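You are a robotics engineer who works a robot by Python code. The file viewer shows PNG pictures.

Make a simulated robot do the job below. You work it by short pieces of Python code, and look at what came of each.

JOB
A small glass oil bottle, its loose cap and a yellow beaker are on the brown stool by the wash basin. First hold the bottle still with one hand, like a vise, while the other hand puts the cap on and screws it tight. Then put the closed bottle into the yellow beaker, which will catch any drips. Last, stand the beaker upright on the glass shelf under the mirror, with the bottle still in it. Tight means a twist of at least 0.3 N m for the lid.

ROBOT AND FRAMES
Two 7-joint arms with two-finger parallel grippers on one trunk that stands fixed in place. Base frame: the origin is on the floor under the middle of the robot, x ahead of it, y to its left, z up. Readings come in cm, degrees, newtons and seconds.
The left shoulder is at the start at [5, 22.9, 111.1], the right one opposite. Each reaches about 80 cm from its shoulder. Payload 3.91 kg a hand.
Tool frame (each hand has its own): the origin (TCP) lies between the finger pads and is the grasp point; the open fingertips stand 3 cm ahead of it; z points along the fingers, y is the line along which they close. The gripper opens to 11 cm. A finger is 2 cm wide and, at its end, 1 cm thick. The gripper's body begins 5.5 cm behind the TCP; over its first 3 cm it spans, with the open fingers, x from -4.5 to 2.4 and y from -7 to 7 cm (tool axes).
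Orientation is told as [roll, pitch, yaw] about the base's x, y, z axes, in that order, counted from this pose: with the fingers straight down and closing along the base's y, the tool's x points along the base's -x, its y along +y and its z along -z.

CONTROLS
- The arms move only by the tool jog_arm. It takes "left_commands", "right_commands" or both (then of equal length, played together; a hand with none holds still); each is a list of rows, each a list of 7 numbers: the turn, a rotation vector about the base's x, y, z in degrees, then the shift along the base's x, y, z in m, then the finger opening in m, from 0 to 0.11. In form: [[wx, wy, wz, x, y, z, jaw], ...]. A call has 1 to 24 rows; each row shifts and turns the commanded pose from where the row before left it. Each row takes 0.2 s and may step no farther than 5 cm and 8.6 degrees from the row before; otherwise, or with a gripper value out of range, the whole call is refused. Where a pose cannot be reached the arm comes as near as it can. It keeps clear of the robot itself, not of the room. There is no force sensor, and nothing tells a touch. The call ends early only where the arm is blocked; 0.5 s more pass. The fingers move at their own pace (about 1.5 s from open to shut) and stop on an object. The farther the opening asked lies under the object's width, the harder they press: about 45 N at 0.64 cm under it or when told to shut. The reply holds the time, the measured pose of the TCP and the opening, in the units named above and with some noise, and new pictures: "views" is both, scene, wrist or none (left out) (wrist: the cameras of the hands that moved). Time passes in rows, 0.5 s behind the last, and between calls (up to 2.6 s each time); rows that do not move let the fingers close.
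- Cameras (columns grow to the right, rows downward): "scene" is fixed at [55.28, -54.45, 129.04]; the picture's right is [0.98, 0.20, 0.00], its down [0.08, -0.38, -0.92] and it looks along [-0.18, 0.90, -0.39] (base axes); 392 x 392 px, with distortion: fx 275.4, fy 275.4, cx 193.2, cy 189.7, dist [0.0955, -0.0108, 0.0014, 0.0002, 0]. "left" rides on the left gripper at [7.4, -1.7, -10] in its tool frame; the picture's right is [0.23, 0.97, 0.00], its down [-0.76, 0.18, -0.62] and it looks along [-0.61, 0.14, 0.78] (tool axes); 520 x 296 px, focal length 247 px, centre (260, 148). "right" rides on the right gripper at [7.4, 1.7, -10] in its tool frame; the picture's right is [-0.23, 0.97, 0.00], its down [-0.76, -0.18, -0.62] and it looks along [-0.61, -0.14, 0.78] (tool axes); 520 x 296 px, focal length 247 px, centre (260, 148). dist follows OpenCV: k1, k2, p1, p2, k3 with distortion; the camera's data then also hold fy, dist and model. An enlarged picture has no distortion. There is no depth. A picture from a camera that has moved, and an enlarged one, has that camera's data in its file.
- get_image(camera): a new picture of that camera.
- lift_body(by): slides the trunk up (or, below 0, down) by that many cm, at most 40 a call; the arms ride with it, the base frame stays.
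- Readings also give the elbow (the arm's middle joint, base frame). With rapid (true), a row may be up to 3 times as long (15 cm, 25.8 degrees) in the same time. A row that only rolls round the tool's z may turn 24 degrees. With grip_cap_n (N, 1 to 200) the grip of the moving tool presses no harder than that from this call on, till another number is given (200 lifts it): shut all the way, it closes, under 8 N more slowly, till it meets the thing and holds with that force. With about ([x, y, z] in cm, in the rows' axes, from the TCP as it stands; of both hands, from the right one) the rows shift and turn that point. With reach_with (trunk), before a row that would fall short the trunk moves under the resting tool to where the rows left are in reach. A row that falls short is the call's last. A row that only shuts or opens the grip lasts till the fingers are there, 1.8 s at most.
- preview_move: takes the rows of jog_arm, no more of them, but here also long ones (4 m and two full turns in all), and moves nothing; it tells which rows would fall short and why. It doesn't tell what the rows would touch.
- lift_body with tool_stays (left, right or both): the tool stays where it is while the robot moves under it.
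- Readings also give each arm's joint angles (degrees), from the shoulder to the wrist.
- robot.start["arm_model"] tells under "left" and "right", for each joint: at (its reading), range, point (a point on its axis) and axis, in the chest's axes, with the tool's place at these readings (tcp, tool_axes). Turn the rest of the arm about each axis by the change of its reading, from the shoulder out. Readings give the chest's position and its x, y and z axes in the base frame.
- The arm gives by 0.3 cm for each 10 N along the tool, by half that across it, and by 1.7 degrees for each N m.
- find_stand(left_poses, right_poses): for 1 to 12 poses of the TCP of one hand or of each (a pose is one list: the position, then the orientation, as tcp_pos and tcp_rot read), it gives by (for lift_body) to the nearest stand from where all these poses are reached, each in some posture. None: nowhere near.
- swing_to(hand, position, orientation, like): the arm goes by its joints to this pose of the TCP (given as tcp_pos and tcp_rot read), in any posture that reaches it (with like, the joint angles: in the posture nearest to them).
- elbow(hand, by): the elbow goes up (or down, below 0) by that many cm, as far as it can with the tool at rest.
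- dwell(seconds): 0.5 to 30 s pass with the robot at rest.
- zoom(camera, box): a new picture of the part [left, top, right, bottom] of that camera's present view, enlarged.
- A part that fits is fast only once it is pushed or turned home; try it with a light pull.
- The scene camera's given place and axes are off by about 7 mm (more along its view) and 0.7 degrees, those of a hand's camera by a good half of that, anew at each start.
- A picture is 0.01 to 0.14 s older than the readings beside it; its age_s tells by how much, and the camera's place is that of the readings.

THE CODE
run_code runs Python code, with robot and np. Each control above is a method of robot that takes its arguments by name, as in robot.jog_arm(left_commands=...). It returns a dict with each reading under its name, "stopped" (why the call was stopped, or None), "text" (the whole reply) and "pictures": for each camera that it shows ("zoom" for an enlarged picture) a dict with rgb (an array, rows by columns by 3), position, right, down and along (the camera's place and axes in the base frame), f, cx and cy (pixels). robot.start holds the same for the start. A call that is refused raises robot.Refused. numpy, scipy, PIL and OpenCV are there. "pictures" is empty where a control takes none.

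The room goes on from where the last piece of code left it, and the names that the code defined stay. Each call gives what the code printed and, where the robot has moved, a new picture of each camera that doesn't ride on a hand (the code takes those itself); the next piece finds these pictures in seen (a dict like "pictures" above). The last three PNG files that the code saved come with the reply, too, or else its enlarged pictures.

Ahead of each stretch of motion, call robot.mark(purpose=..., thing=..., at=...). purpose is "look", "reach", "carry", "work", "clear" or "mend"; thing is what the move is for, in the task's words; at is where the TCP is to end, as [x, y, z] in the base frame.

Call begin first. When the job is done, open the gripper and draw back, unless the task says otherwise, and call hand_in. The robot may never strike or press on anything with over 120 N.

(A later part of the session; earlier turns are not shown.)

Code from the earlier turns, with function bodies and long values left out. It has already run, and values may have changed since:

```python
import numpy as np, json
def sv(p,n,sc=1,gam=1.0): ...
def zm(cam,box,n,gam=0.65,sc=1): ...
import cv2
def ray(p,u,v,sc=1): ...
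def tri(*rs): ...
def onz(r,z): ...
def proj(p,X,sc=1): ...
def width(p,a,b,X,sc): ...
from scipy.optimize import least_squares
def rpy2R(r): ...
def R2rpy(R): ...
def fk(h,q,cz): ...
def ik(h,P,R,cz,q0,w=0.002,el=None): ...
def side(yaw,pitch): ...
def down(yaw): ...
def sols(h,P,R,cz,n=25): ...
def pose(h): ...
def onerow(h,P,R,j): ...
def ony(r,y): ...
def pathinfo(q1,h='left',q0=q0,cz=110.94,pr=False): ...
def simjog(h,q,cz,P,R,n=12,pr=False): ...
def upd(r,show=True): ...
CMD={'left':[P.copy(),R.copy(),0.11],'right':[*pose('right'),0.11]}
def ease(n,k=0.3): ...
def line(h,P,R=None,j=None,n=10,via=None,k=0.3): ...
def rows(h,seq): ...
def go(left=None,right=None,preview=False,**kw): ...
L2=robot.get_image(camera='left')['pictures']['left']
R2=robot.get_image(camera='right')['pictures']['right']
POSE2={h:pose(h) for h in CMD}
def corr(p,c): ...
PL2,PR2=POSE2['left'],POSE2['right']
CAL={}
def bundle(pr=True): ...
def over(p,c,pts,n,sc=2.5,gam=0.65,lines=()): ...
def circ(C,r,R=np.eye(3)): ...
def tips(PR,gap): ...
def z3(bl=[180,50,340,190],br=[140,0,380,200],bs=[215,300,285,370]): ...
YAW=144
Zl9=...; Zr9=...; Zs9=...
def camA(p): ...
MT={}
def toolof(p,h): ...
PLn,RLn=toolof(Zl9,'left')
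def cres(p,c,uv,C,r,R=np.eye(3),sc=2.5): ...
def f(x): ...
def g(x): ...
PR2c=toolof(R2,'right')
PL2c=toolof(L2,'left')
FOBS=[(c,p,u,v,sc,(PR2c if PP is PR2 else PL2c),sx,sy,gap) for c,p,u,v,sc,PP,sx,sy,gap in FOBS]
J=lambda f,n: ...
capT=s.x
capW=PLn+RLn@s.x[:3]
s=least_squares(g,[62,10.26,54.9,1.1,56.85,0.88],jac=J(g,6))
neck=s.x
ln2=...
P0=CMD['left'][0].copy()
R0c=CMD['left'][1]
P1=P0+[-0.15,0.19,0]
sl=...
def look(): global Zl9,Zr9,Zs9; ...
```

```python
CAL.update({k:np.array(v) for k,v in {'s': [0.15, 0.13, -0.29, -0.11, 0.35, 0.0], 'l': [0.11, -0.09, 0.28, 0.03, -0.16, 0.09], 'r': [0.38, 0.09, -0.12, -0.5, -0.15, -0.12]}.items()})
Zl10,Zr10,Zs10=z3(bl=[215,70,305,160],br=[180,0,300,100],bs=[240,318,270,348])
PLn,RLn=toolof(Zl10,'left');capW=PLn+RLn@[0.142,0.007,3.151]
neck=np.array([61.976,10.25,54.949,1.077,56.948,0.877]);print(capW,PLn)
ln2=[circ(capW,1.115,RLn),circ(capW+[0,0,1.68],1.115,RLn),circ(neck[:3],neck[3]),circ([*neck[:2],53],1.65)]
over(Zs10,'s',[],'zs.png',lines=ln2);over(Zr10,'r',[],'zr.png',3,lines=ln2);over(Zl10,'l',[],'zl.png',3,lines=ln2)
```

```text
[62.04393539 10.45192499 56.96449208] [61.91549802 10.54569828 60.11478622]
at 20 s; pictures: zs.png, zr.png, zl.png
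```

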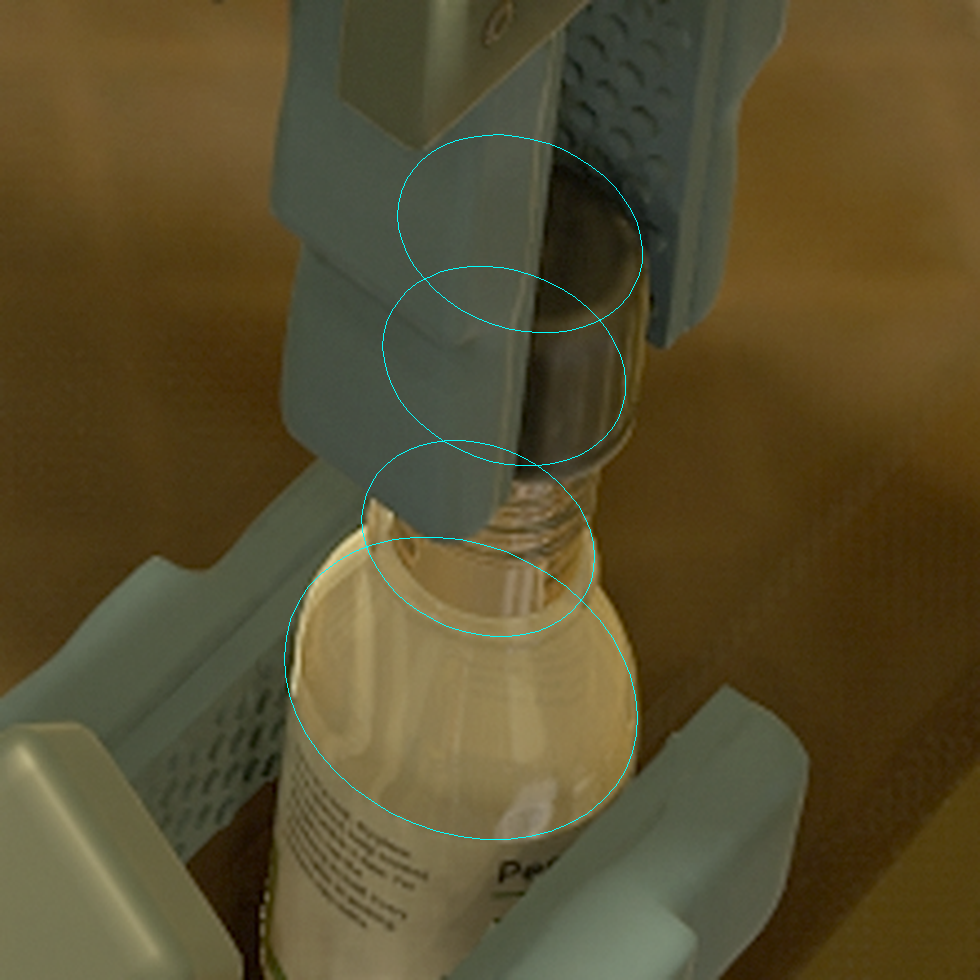

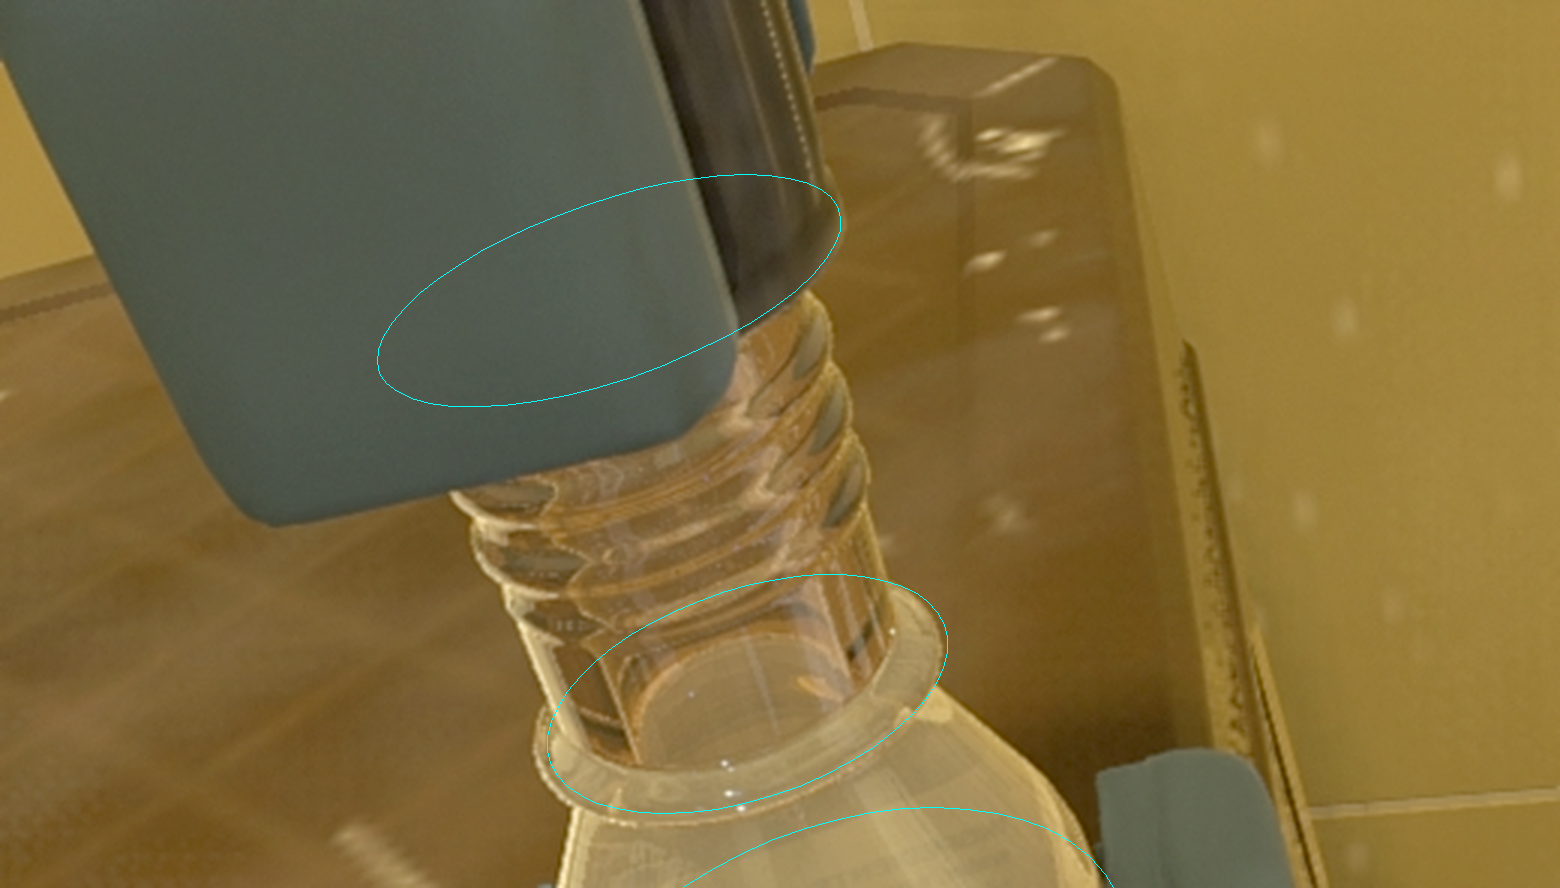

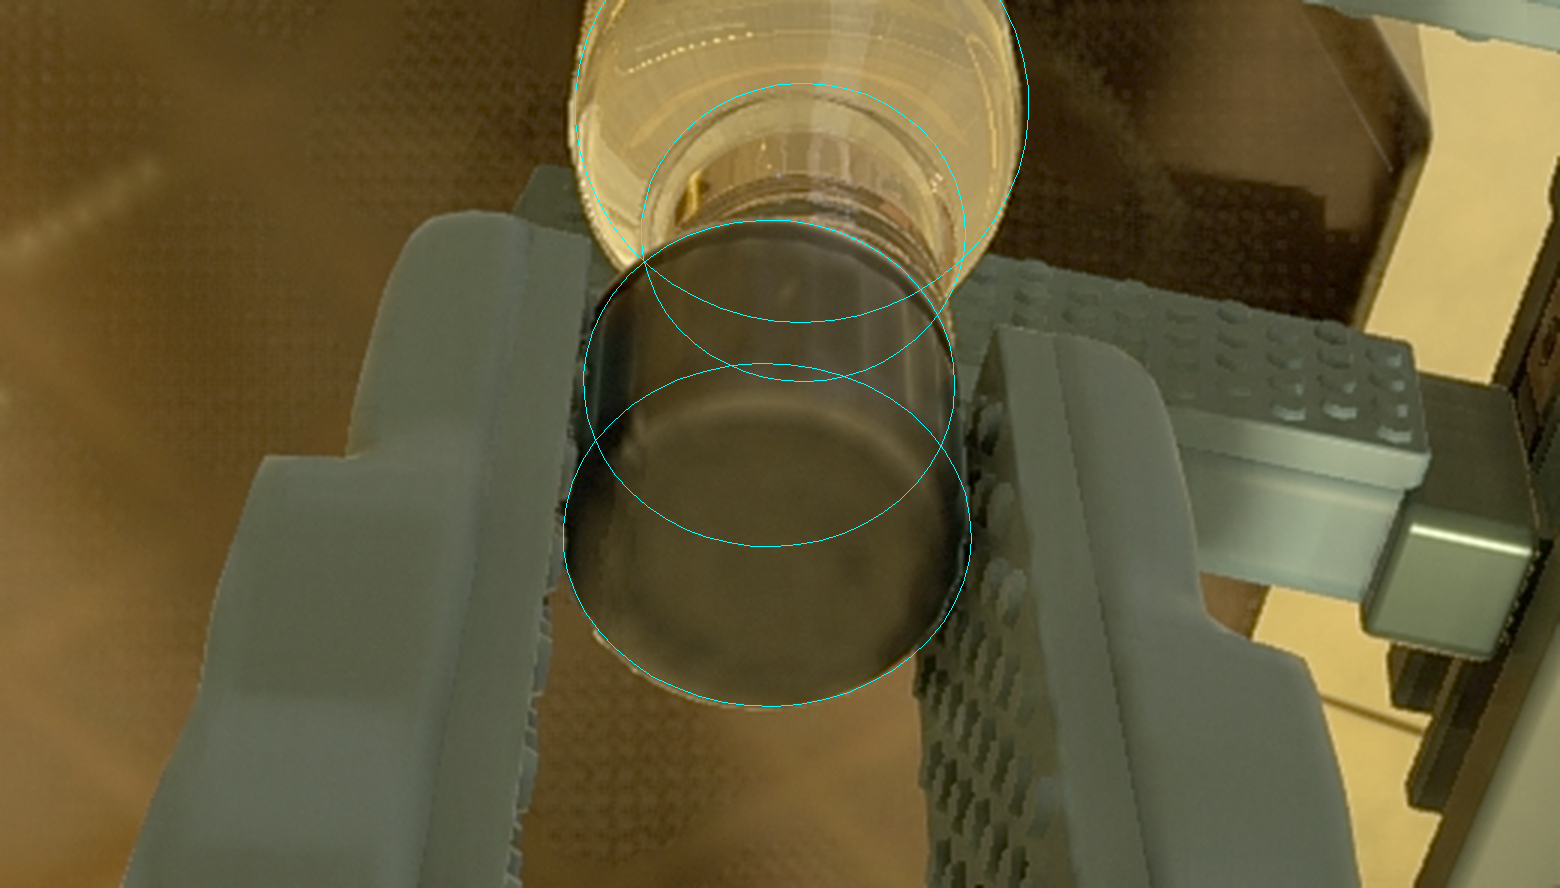

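```python
P0=CMD['left'][0].copy()
P1=np.array([P0[0]-0.08,P0[1]-0.05,60.4])
robot.mark(purpose='mend',thing='cap',at=P1.round(1).tolist())
r=go([(np.array([P0[0],P0[1],60.0]),R0c,0),(P1,R0c,0),(P1,R0c,0)],views='none')
def look2():
    global Zl10,Zr10,Zs10,PLn,RLn
    Zl10,Zr10,Zs10=z3(bl=[215,70,305,160],br=[180,0,300,100],bs=[240,318,270,348])
    PLn,RLn=toolof(Zl10,'left');capW=PLn+RLn@[0.142,0.007,3.151];print('cap',capW.round(2),'tcp',PLn.round(2),'err',(PLn-CMD['left'][0]).round(2))
    ln2=[circ(capW,1.115,RLn),circ(capW+[0,0,1.68],1.115,RLn),circ(neck[:3],neck[3]),circ([*neck[:2],53],1.65)]
    over(Zs10,'s',[],'zs.png',2,lines=ln2);over(Zr10,'r',[],'zr.png',2.5,lines=ln2);over(Zl10,'l',[],'zl.png',2.5,lines=ln2)
look2()
```

```text
t: 20.5
left_tcp_pos: [61.77, 10.59, 60.42]
left_tcp_rot: [-0.3, 0.2, 143.9]
left_finger_gap: 2.24
left_joint angles: [63.9, -3.7, -26.3, 40.8, 22.1, -101.4, 164.1]
left_elbow: [33.34, 20.2, 75.16]
right_tcp_pos: [61.46, 9.45, 52.13]
right_tcp_rot: [1.6, 82.3, -120.4]
right_finger_gap: 3.05
right_joint angles: [42.5, -2.1, -49.3, 37.9, 137.8, -27.8, 67.3]
right_elbow: [27.16, -19.96, 65.05]
left joints allow a turn about the tool's z of: [340.0, -10.0]
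trunk travel left (down, up): [-9.1, 41.2]
chest position: [-0.09, 0.01, 87.12]
chest axes: [[1.0, 0.0, 0.0], [0.0, 1.0, 0.0], [0.0, 0.0, 1.0]]
left err [-0.04  0.19  0.02] [ 0.12 -0.34 -0.1 ]
cap [62.08 10.39 57.31] tcp [61.95 10.47 60.46] err [0.14 0.07 0.06]
at 21 s; pictures: scene, zs.png, zr.png, zl.png
```

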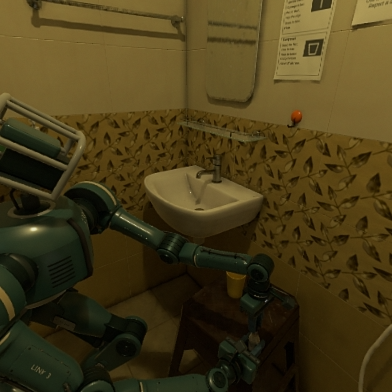

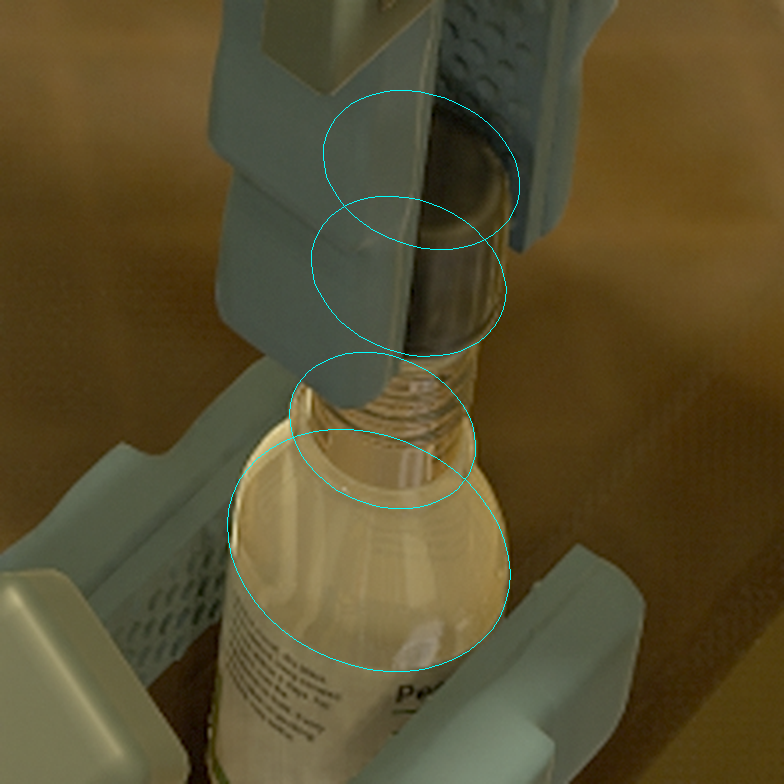

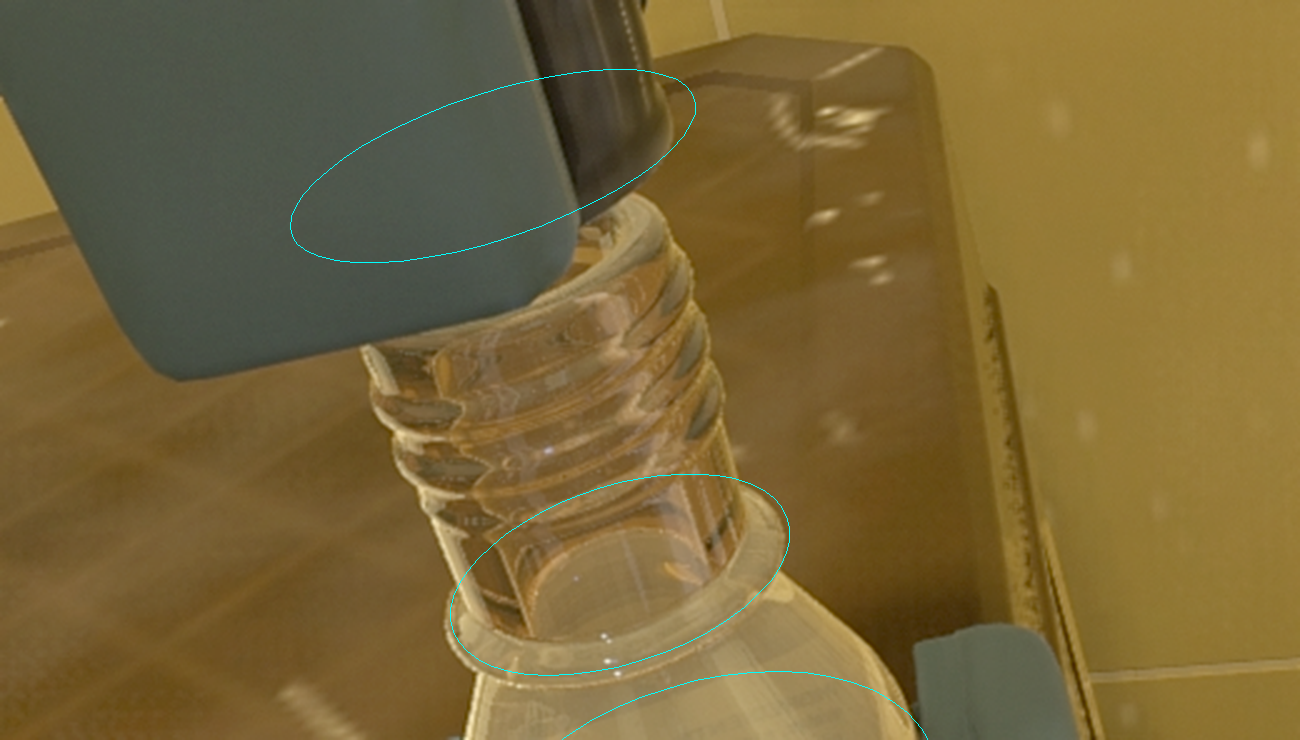

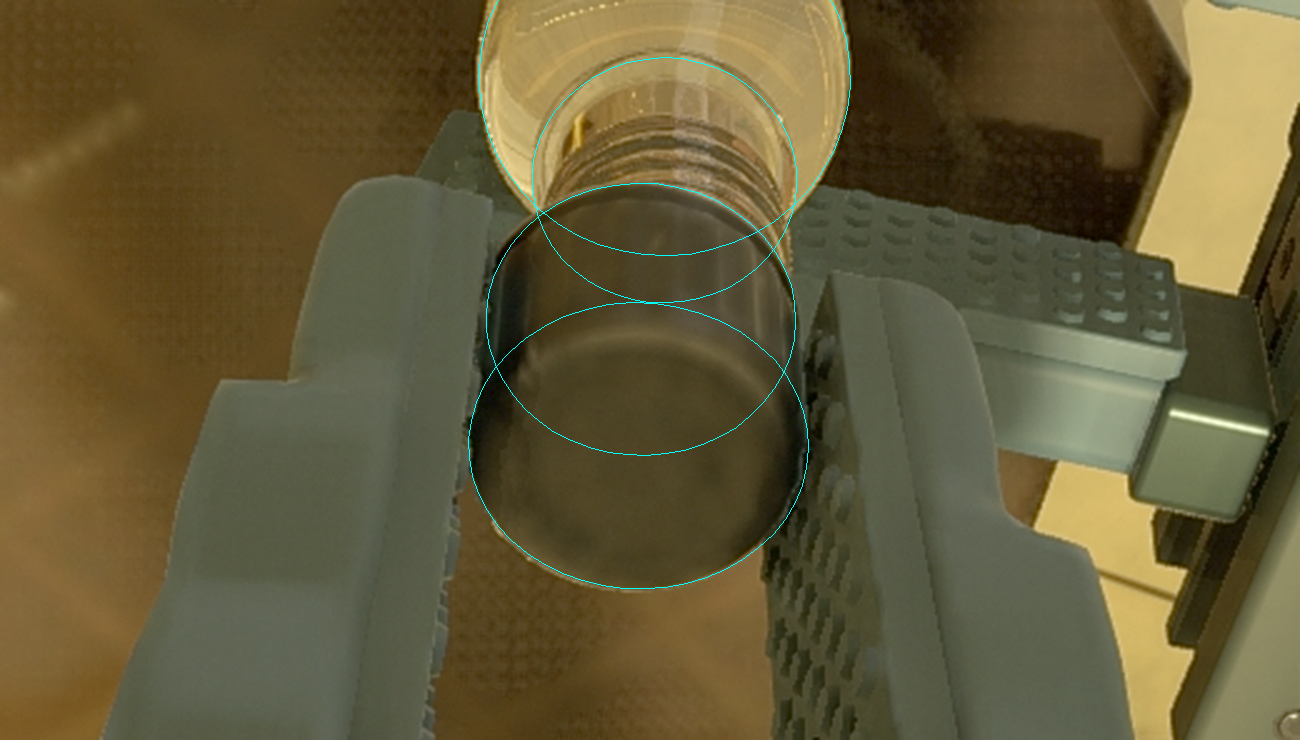

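```python
P1=CMD['left'][0]+[0.02,-0.16,-0.1]
robot.mark(purpose='mend',thing='cap',at=P1.round(1).tolist())
r=go([(P1,R0c,0),(P1,R0c,0)],views='none')
look2()
```

```text
t: 21.2
left_tcp_pos: [61.84, 10.25, 60.37]
left_tcp_rot: [-0.2, 0.2, 143.9]
left_finger_gap: 2.24
left_joint angles: [64.1, -4.1, -26.4, 40.1, 22.0, -101.0, 164.1]
left_elbow: [33.45, 19.45, 75.03]
right_tcp_pos: [61.47, 9.44, 52.13]
right_tcp_rot: [1.5, 82.3, -120.5]
right_finger_gap: 3.05
right_joint angles: [42.5, -2.1, -49.3, 37.9, 137.8, -27.8, 67.3]
right_elbow: [27.16, -19.96, 65.05]
left joints allow a turn about the tool's z of: [340.0, -10.0]
trunk travel left (down, up): [-9.1, 41.2]
chest position: [-0.09, 0.01, 87.12]
chest axes: [[1.0, 0.0, 0.0], [0.0, 1.0, 0.0], [0.0, 0.0, 1.0]]
left err [0.01 0.01 0.07] [ 0.04 -0.28 -0.1 ]
cap [62.06 10.16 57.06] tcp [61.93 10.24 60.21] err [ 0.11  0.01 -0.09]
at 21 s; pictures: scene, zs.png, zr.png, zl.png
```

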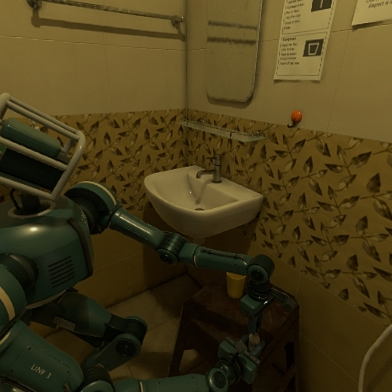

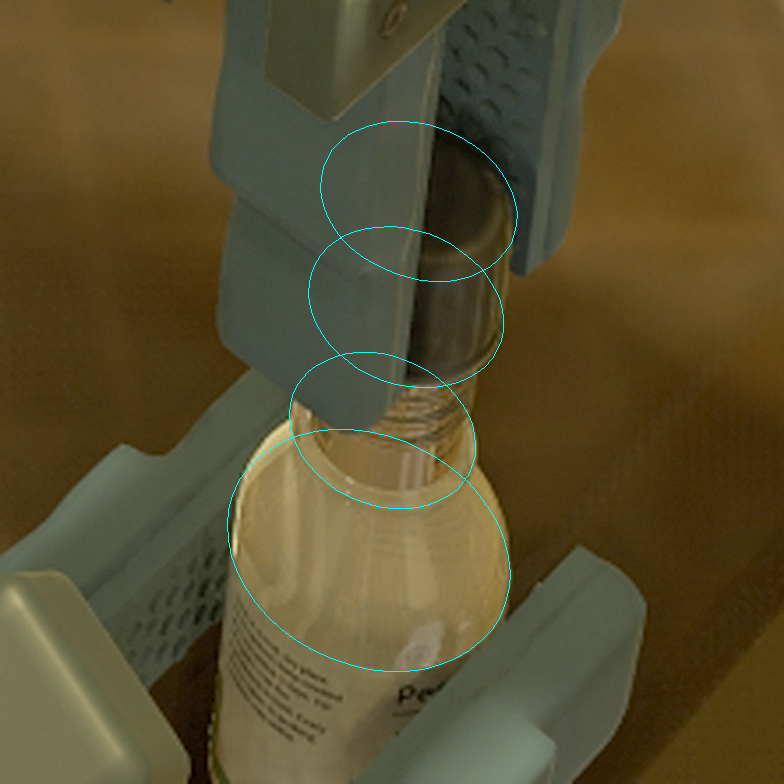

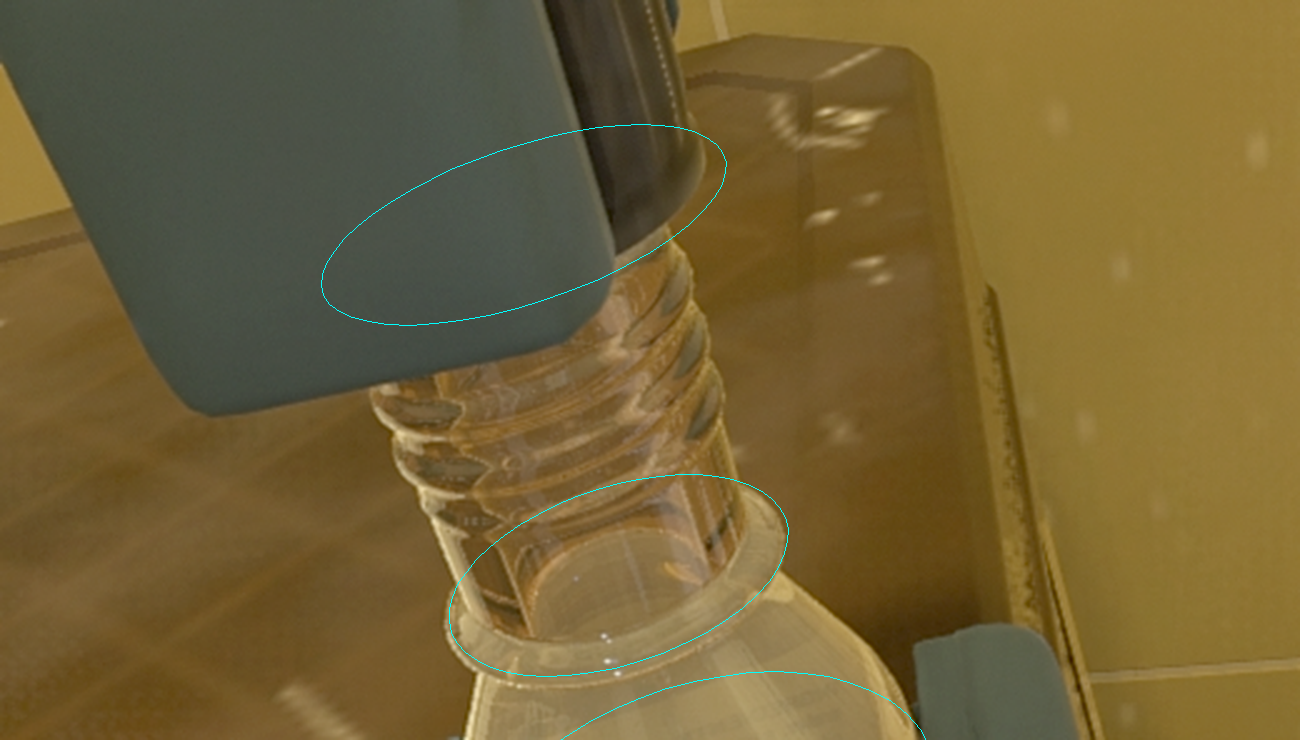

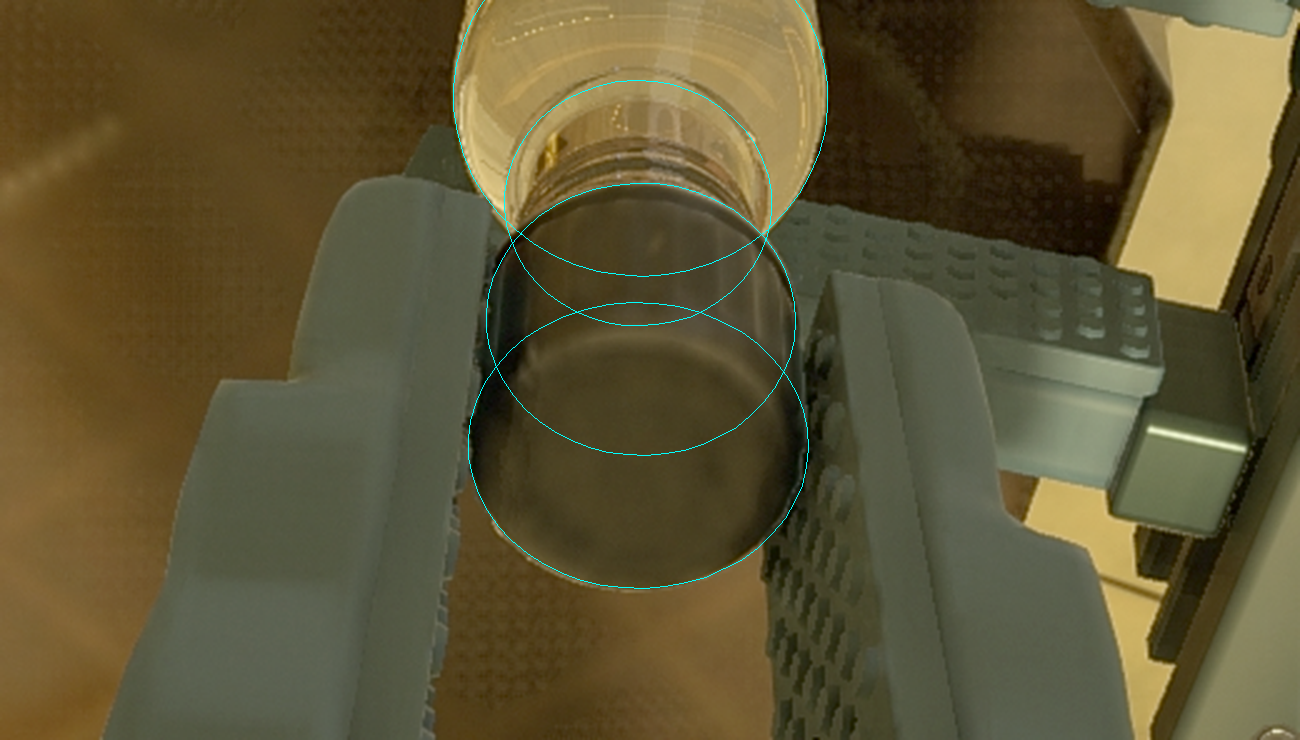

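```python
P1=CMD['left'][0].copy()
robot.mark(purpose='carry',thing='cap',at=[61.8,10.2,59.4])
r=go([(P1+[0,0,-d],R0c,0) for d in (0.15,0.35,0.6,0.85)],views='none')
look2()
```

```text
t: 22.3
left_tcp_pos: [61.72, 10.2, 59.29]
left_tcp_rot: [-0.3, 0.2, 143.9]
left_finger_gap: 2.24
left_joint angles: [63.4, -4.2, -26.4, 39.6, 21.8, -99.8, 164.0]
left_elbow: [33.38, 19.9, 74.91]
right_tcp_pos: [61.47, 9.45, 52.13]
right_tcp_rot: [1.4, 82.2, -120.6]
right_finger_gap: 3.05
right_joint angles: [42.5, -2.1, -49.3, 37.9, 137.8, -27.8, 67.3]
right_elbow: [27.16, -19.96, 65.05]
left joints allow a turn about the tool's z of: [340.0, -10.0]
trunk travel left (down, up): [-9.1, 41.2]
chest position: [-0.09, 0.01, 87.12]
chest axes: [[1.0, 0.0, 0.0], [0.0, 1.0, 0.0], [0.0, 0.0, 1.0]]
left err [-0.11 -0.04 -0.16] [ 0.12 -0.34 -0.1 ]
cap [61.97 10.24 56.14] tcp [61.84 10.33 59.29] err [ 0.01  0.09 -0.16]
at 22 s; pictures: scene, zs.png, zr.png, zl.png
```

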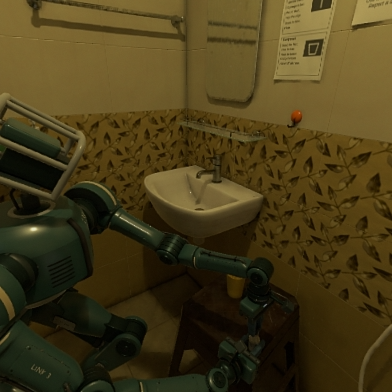

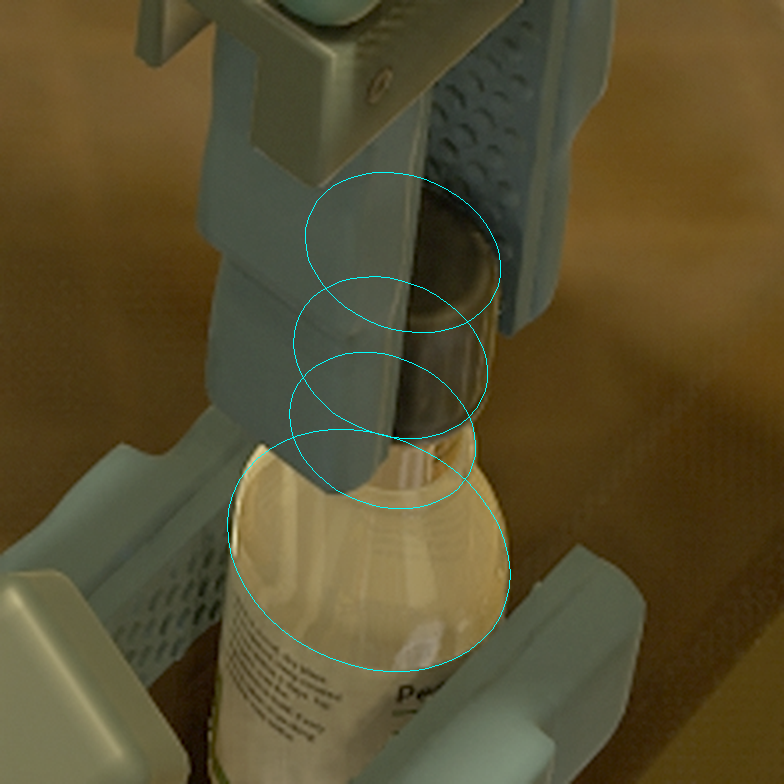

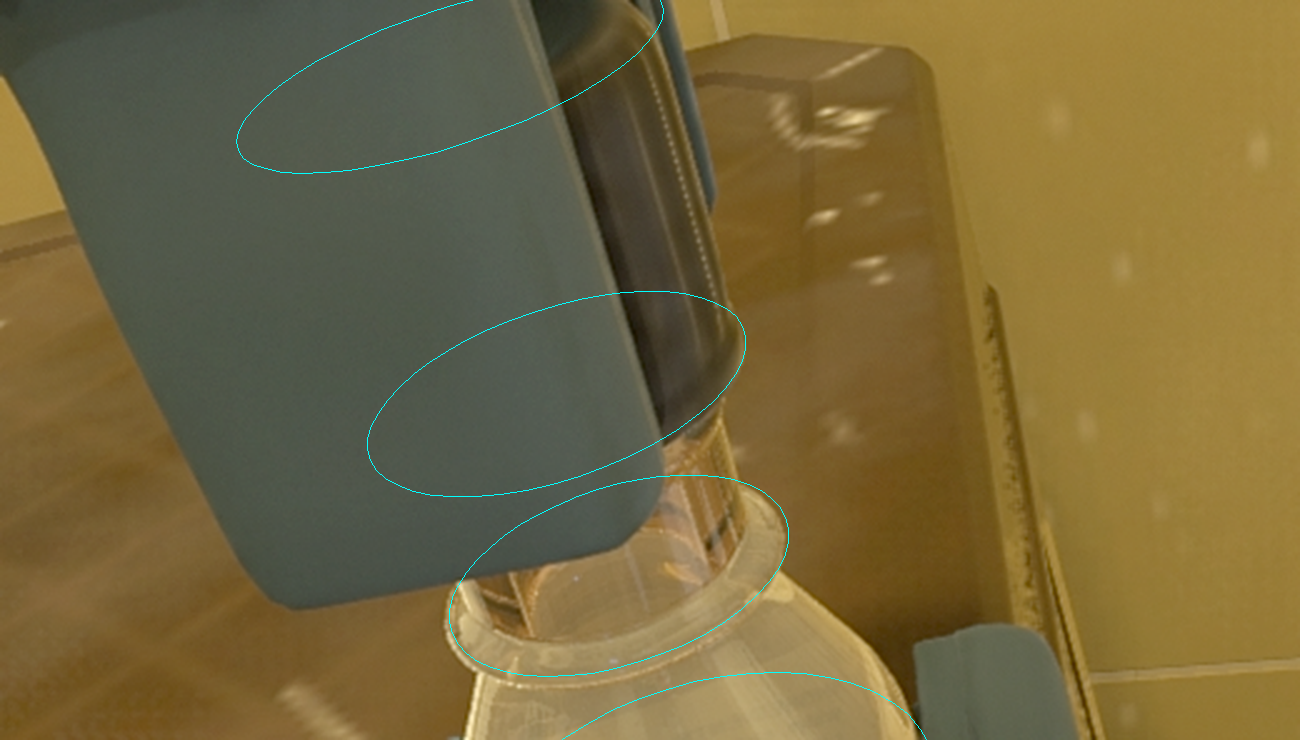

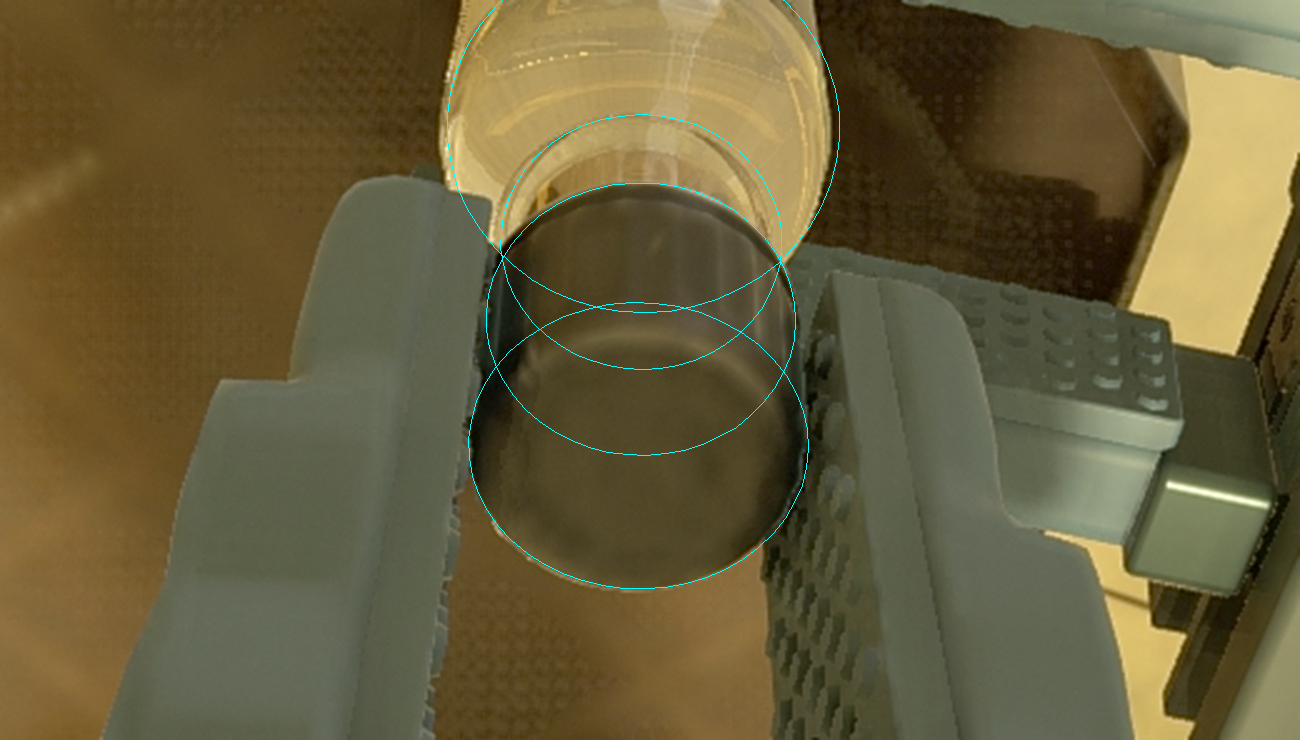

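```python
P1=CMD['left'][0].copy()
robot.mark(purpose='carry',thing='cap',at=[61.8,10.2,58.7])
r=go([(P1+[0.03,0.02,-d],R0c,0) for d in (0.2,0.4,0.6,0.75)],views='none')
look2()
```

```text
t: 23.3
left_tcp_pos: [61.74, 10.25, 58.9]
left_tcp_rot: [-0.1, 0.1, 143.8]
left_finger_gap: 2.24
left_joint angles: [63.3, -4.3, -26.4, 38.8, 21.7, -99.2, 163.7]
left_elbow: [33.22, 19.82, 75.26]
right_tcp_pos: [61.43, 9.48, 52.13]
right_tcp_rot: [1.2, 82.3, -120.8]
right_finger_gap: 3.05
right_joint angles: [42.5, -2.3, -49.1, 37.7, 137.9, -27.9, 67.0]
right_elbow: [27.16, -19.96, 65.05]
left joints allow a turn about the tool's z of: [340.0, -10.0]
trunk travel left (down, up): [-9.1, 41.2]
chest position: [-0.12, 0.01, 87.13]
chest axes: [[1.0, 0.0, 0.0006], [0.0, 1.0, 0.0], [-0.0006, 0.0, 1.0]]
left err [-0.12 -0.01  0.2 ] [ 0.02 -0.14 -0.2 ]
cap [61.95 10.15 55.84] tcp [61.82 10.23 58.99] err [-0.03 -0.02  0.29]
at 23 s; pictures: scene, zs.png, zr.png, zl.png
```

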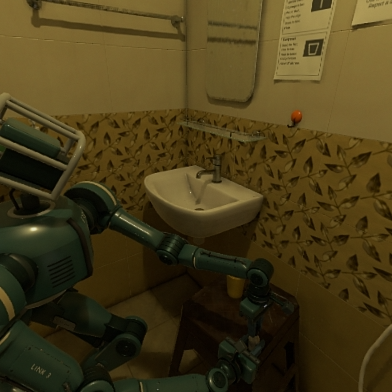

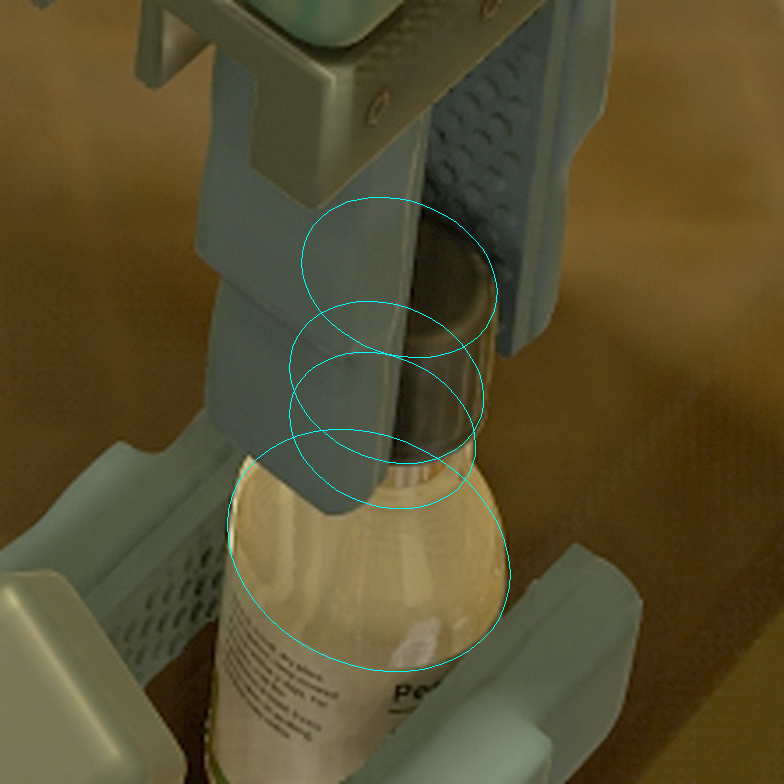

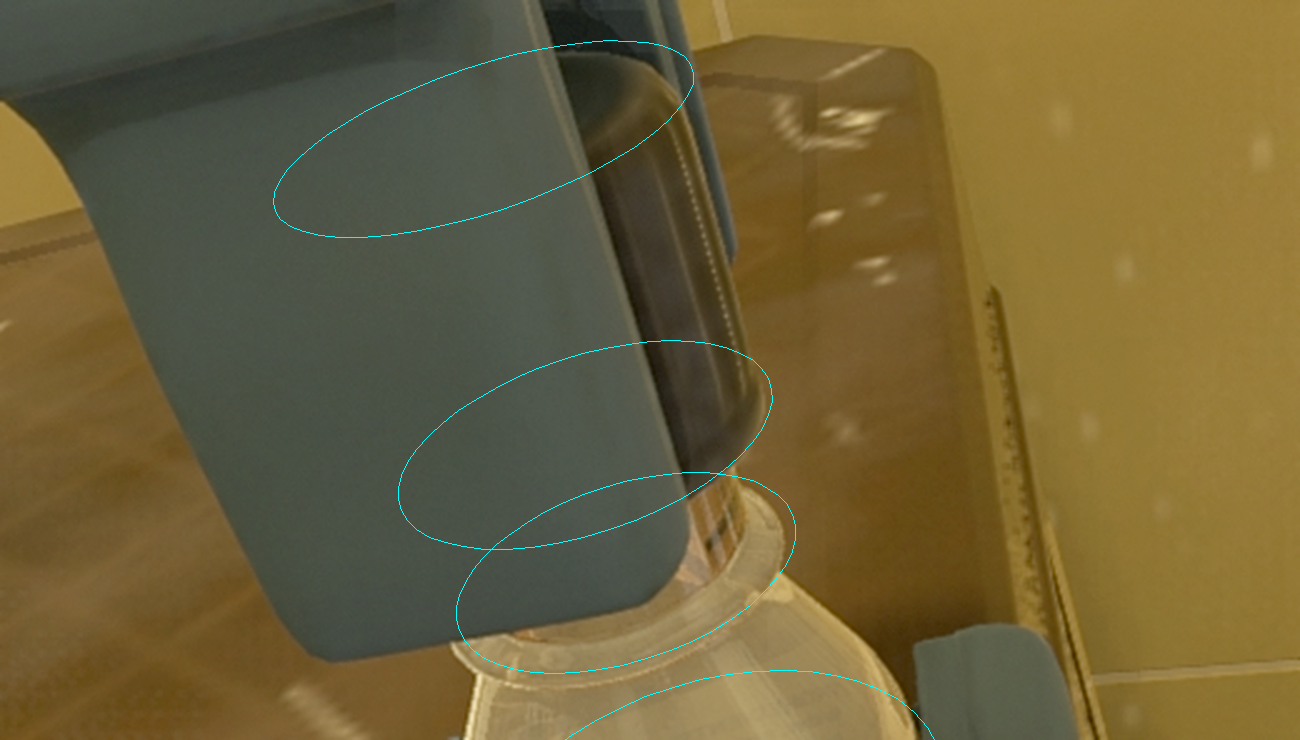

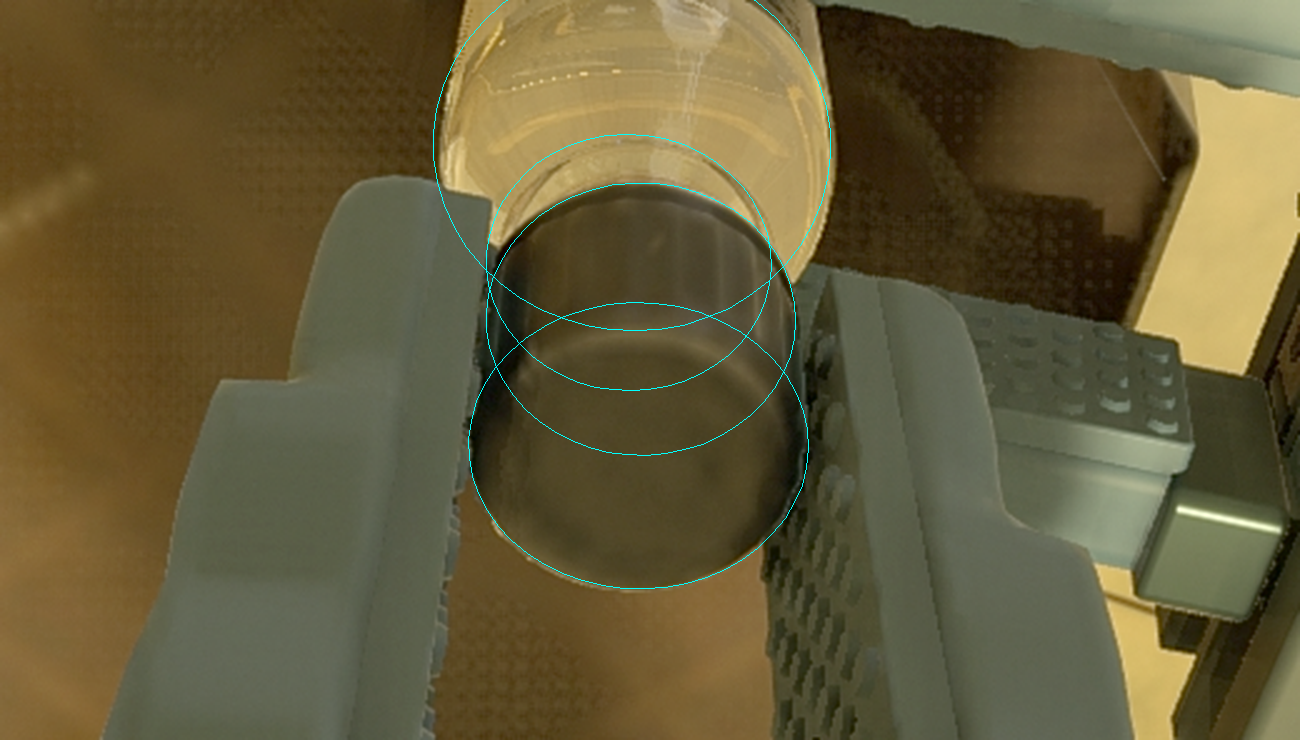

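```python
OFF=np.array([0.142,0.007,0])
AX=CMD['left'][0]+CMD['left'][1]@OFF+[0.04,0.02,0]
def twist(dy,dz,n,k=0.15):
    global YAW
    out=[]
    for s in ease(n,k):
        R=down(YAW+dy*s);out.append((AX+[0,0,dz*s]-R@OFF,R,0.0))
    return out
sl=twist(-160,-0.03,22,0.1)
t=go(sl,preview=True)
def dotwist(sl,dy,dz):
    global YAW,AX
    r=go(sl,views='none');YAW+=dy;AX=AX+[0,0,dz]
    global Zl11,Zr11,Zs11
    Zl11,Zr11,Zs11=z3(bl=[215,70,305,160],br=[130,0,370,190],bs=[235,312,275,352])
    print('cam',toolof(Zl11,'left')[0].round(2),R2rpy(toolof(Zl11,'left')[1]).round(2),'cmd yaw',YAW)
    sv(Zs11,'zs.png',2,0.6);sv(Zr11,'zr.png',2.5,0.6);sv(Zl11,'zl.png',2.5,0.55)
if 'every row' in t:
    robot.mark(purpose='work',thing='cap',at=[62.0,10.2,58.7])
    dotwist(sl,-160,-0.03)
```

```text
left_commands max turn 7.8 max step 0.001
every row is in reach
t: 28.0
left_tcp_pos: [62.09, 10.06, 58.75]
left_tcp_rot: [0.0, 0.3, -15.9]
left_finger_gap: 2.24
left_joint angles: [68.5, -0.5, -45.1, 34.7, 41.2, -94.6, 8.4]
left_elbow: [34.12, 21.19, 77.17]
right_tcp_pos: [61.53, 9.42, 52.08]
right_tcp_rot: [-1.1, 82.0, -123.2]
right_finger_gap: 3.05
right_joint angles: [42.8, -2.1, -49.6, 37.8, 137.8, -27.6, 67.9]
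right_elbow: [27.16, -19.96, 65.05]
left joints allow a turn about the tool's z of: [180.0, -170.0]
trunk travel left (down, up): [-9.1, 41.2]
chest position: [0.04, -0.09, 87.04]
chest axes: [[1.0, 0.0, 0.0006], [0.0, 1.0, 0.0001], [-0.0006, -0.0001, 1.0]]
left err [-0.05 -0.08  0.08] [0.08 0.29 0.1 ]
cam [62.24 10.12 58.75] [ -0.     0.37 -16.04] cmd yaw -16
at 28 s; pictures: scene, zs.png, zr.png, zl.png
```

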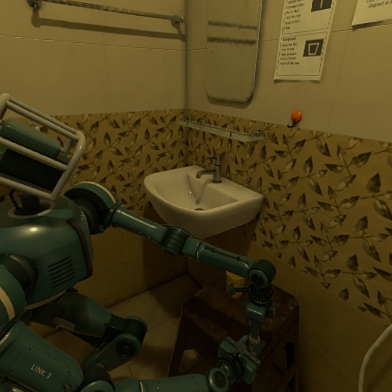

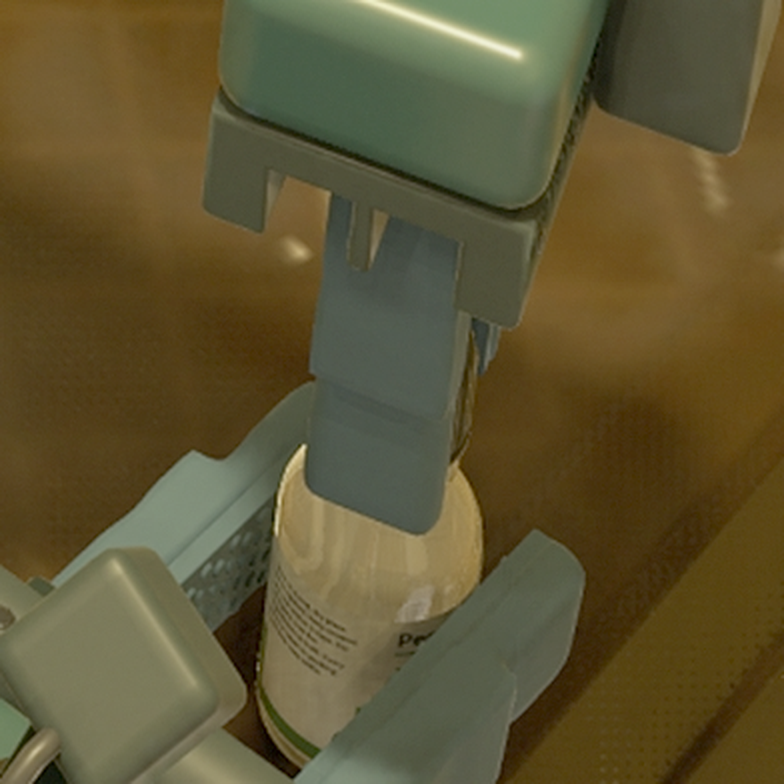

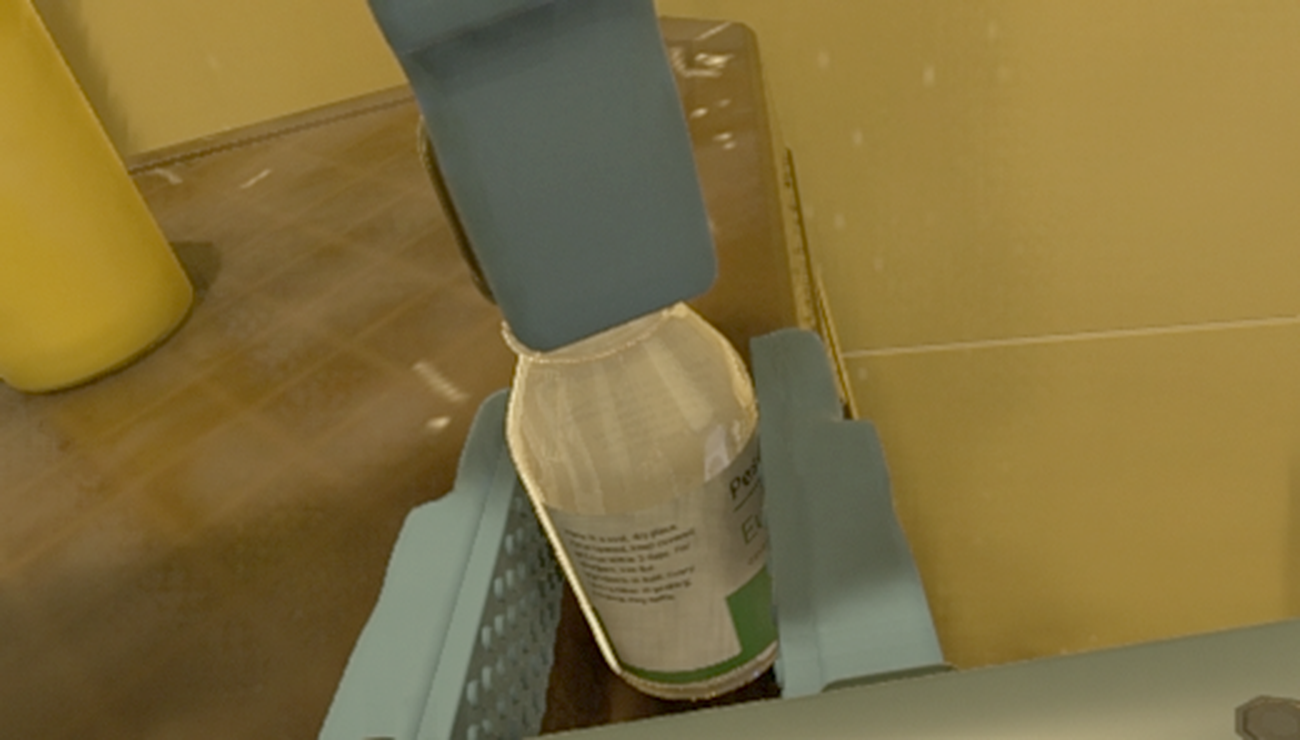

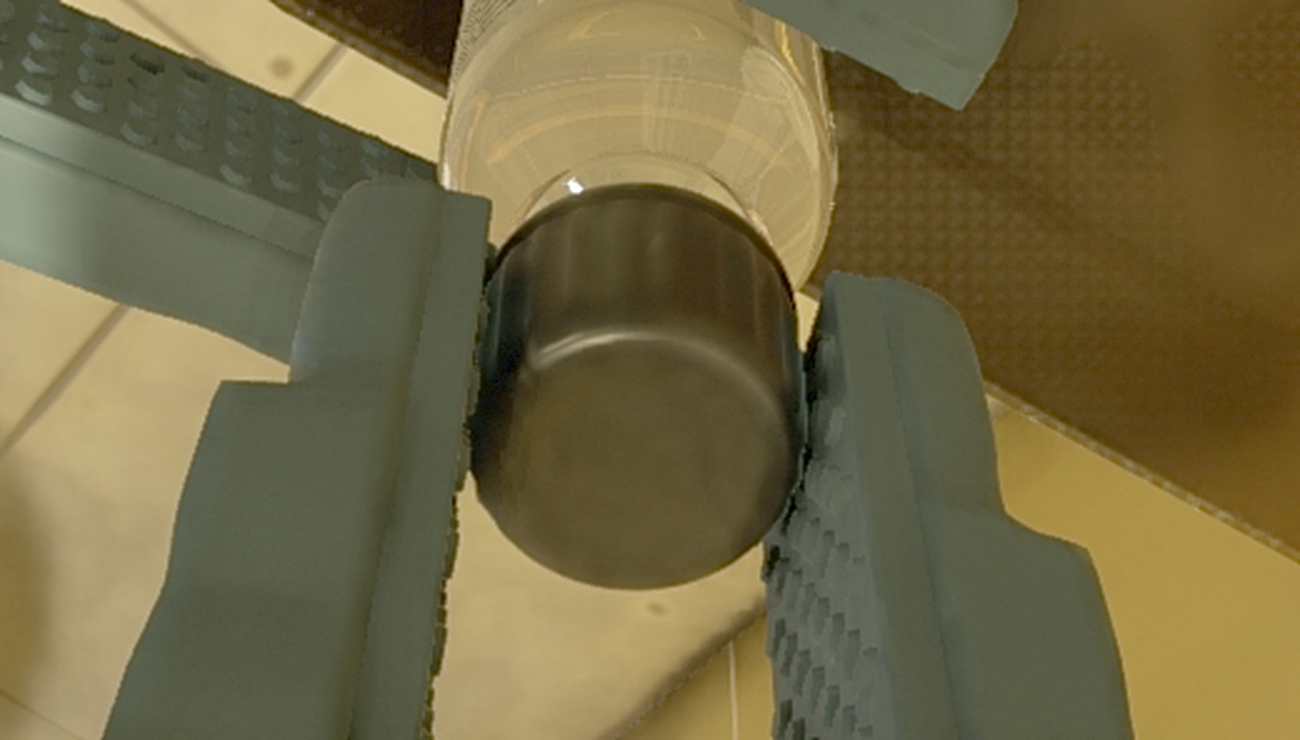

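```python
sl=twist(-166,-0.14,23,0.1)
t=go(sl,preview=True)
Zl_a,Zr_a=Zl11,Zr11
if 'every row' in t:
    robot.mark(purpose='work',thing='cap',at=[62.0,10.2,58.5])
    dotwist(sl,-166,-0.14)
```

```text
left_commands max turn 7.8 max step 0.0
every row is in reach
t: 33.0
left_tcp_pos: [61.85, 10.35, 58.48]
left_tcp_rot: [0.0, 0.0, 179.0]
left_finger_gap: 2.24
left_joint angles: [71.2, 3.6, -60.2, 37.5, 56.2, -91.1, -152.4]
left_elbow: [34.79, 23.07, 78.09]
right_tcp_pos: [61.58, 9.37, 52.07]
right_tcp_rot: [-0.1, 82.1, -123.1]
right_finger_gap: 3.0
right_joint angles: [42.2, -2.2, -49.0, 38.3, 137.8, -26.6, 67.4]
right_elbow: [26.57, -20.23, 65.3]
left joints allow a turn about the tool's z of: [20.0, -340.0]
trunk travel left (down, up): [-9.1, 41.2]
chest position: [-0.05, -0.02, 87.06]
chest axes: [[1.0, 0.0, 0.0006], [0.0, 1.0, 0.0001], [-0.0006, -0.0001, 1.0]]
left err [-0.02  0.15 -0.05] [0. 0. 1.]
cam [61.88 10.21 58.59] [8.0000e-02 2.0000e-01 1.7882e+02] cmd yaw -182
at 33 s; pictures: scene, zs.png, zr.png, zl.png
```

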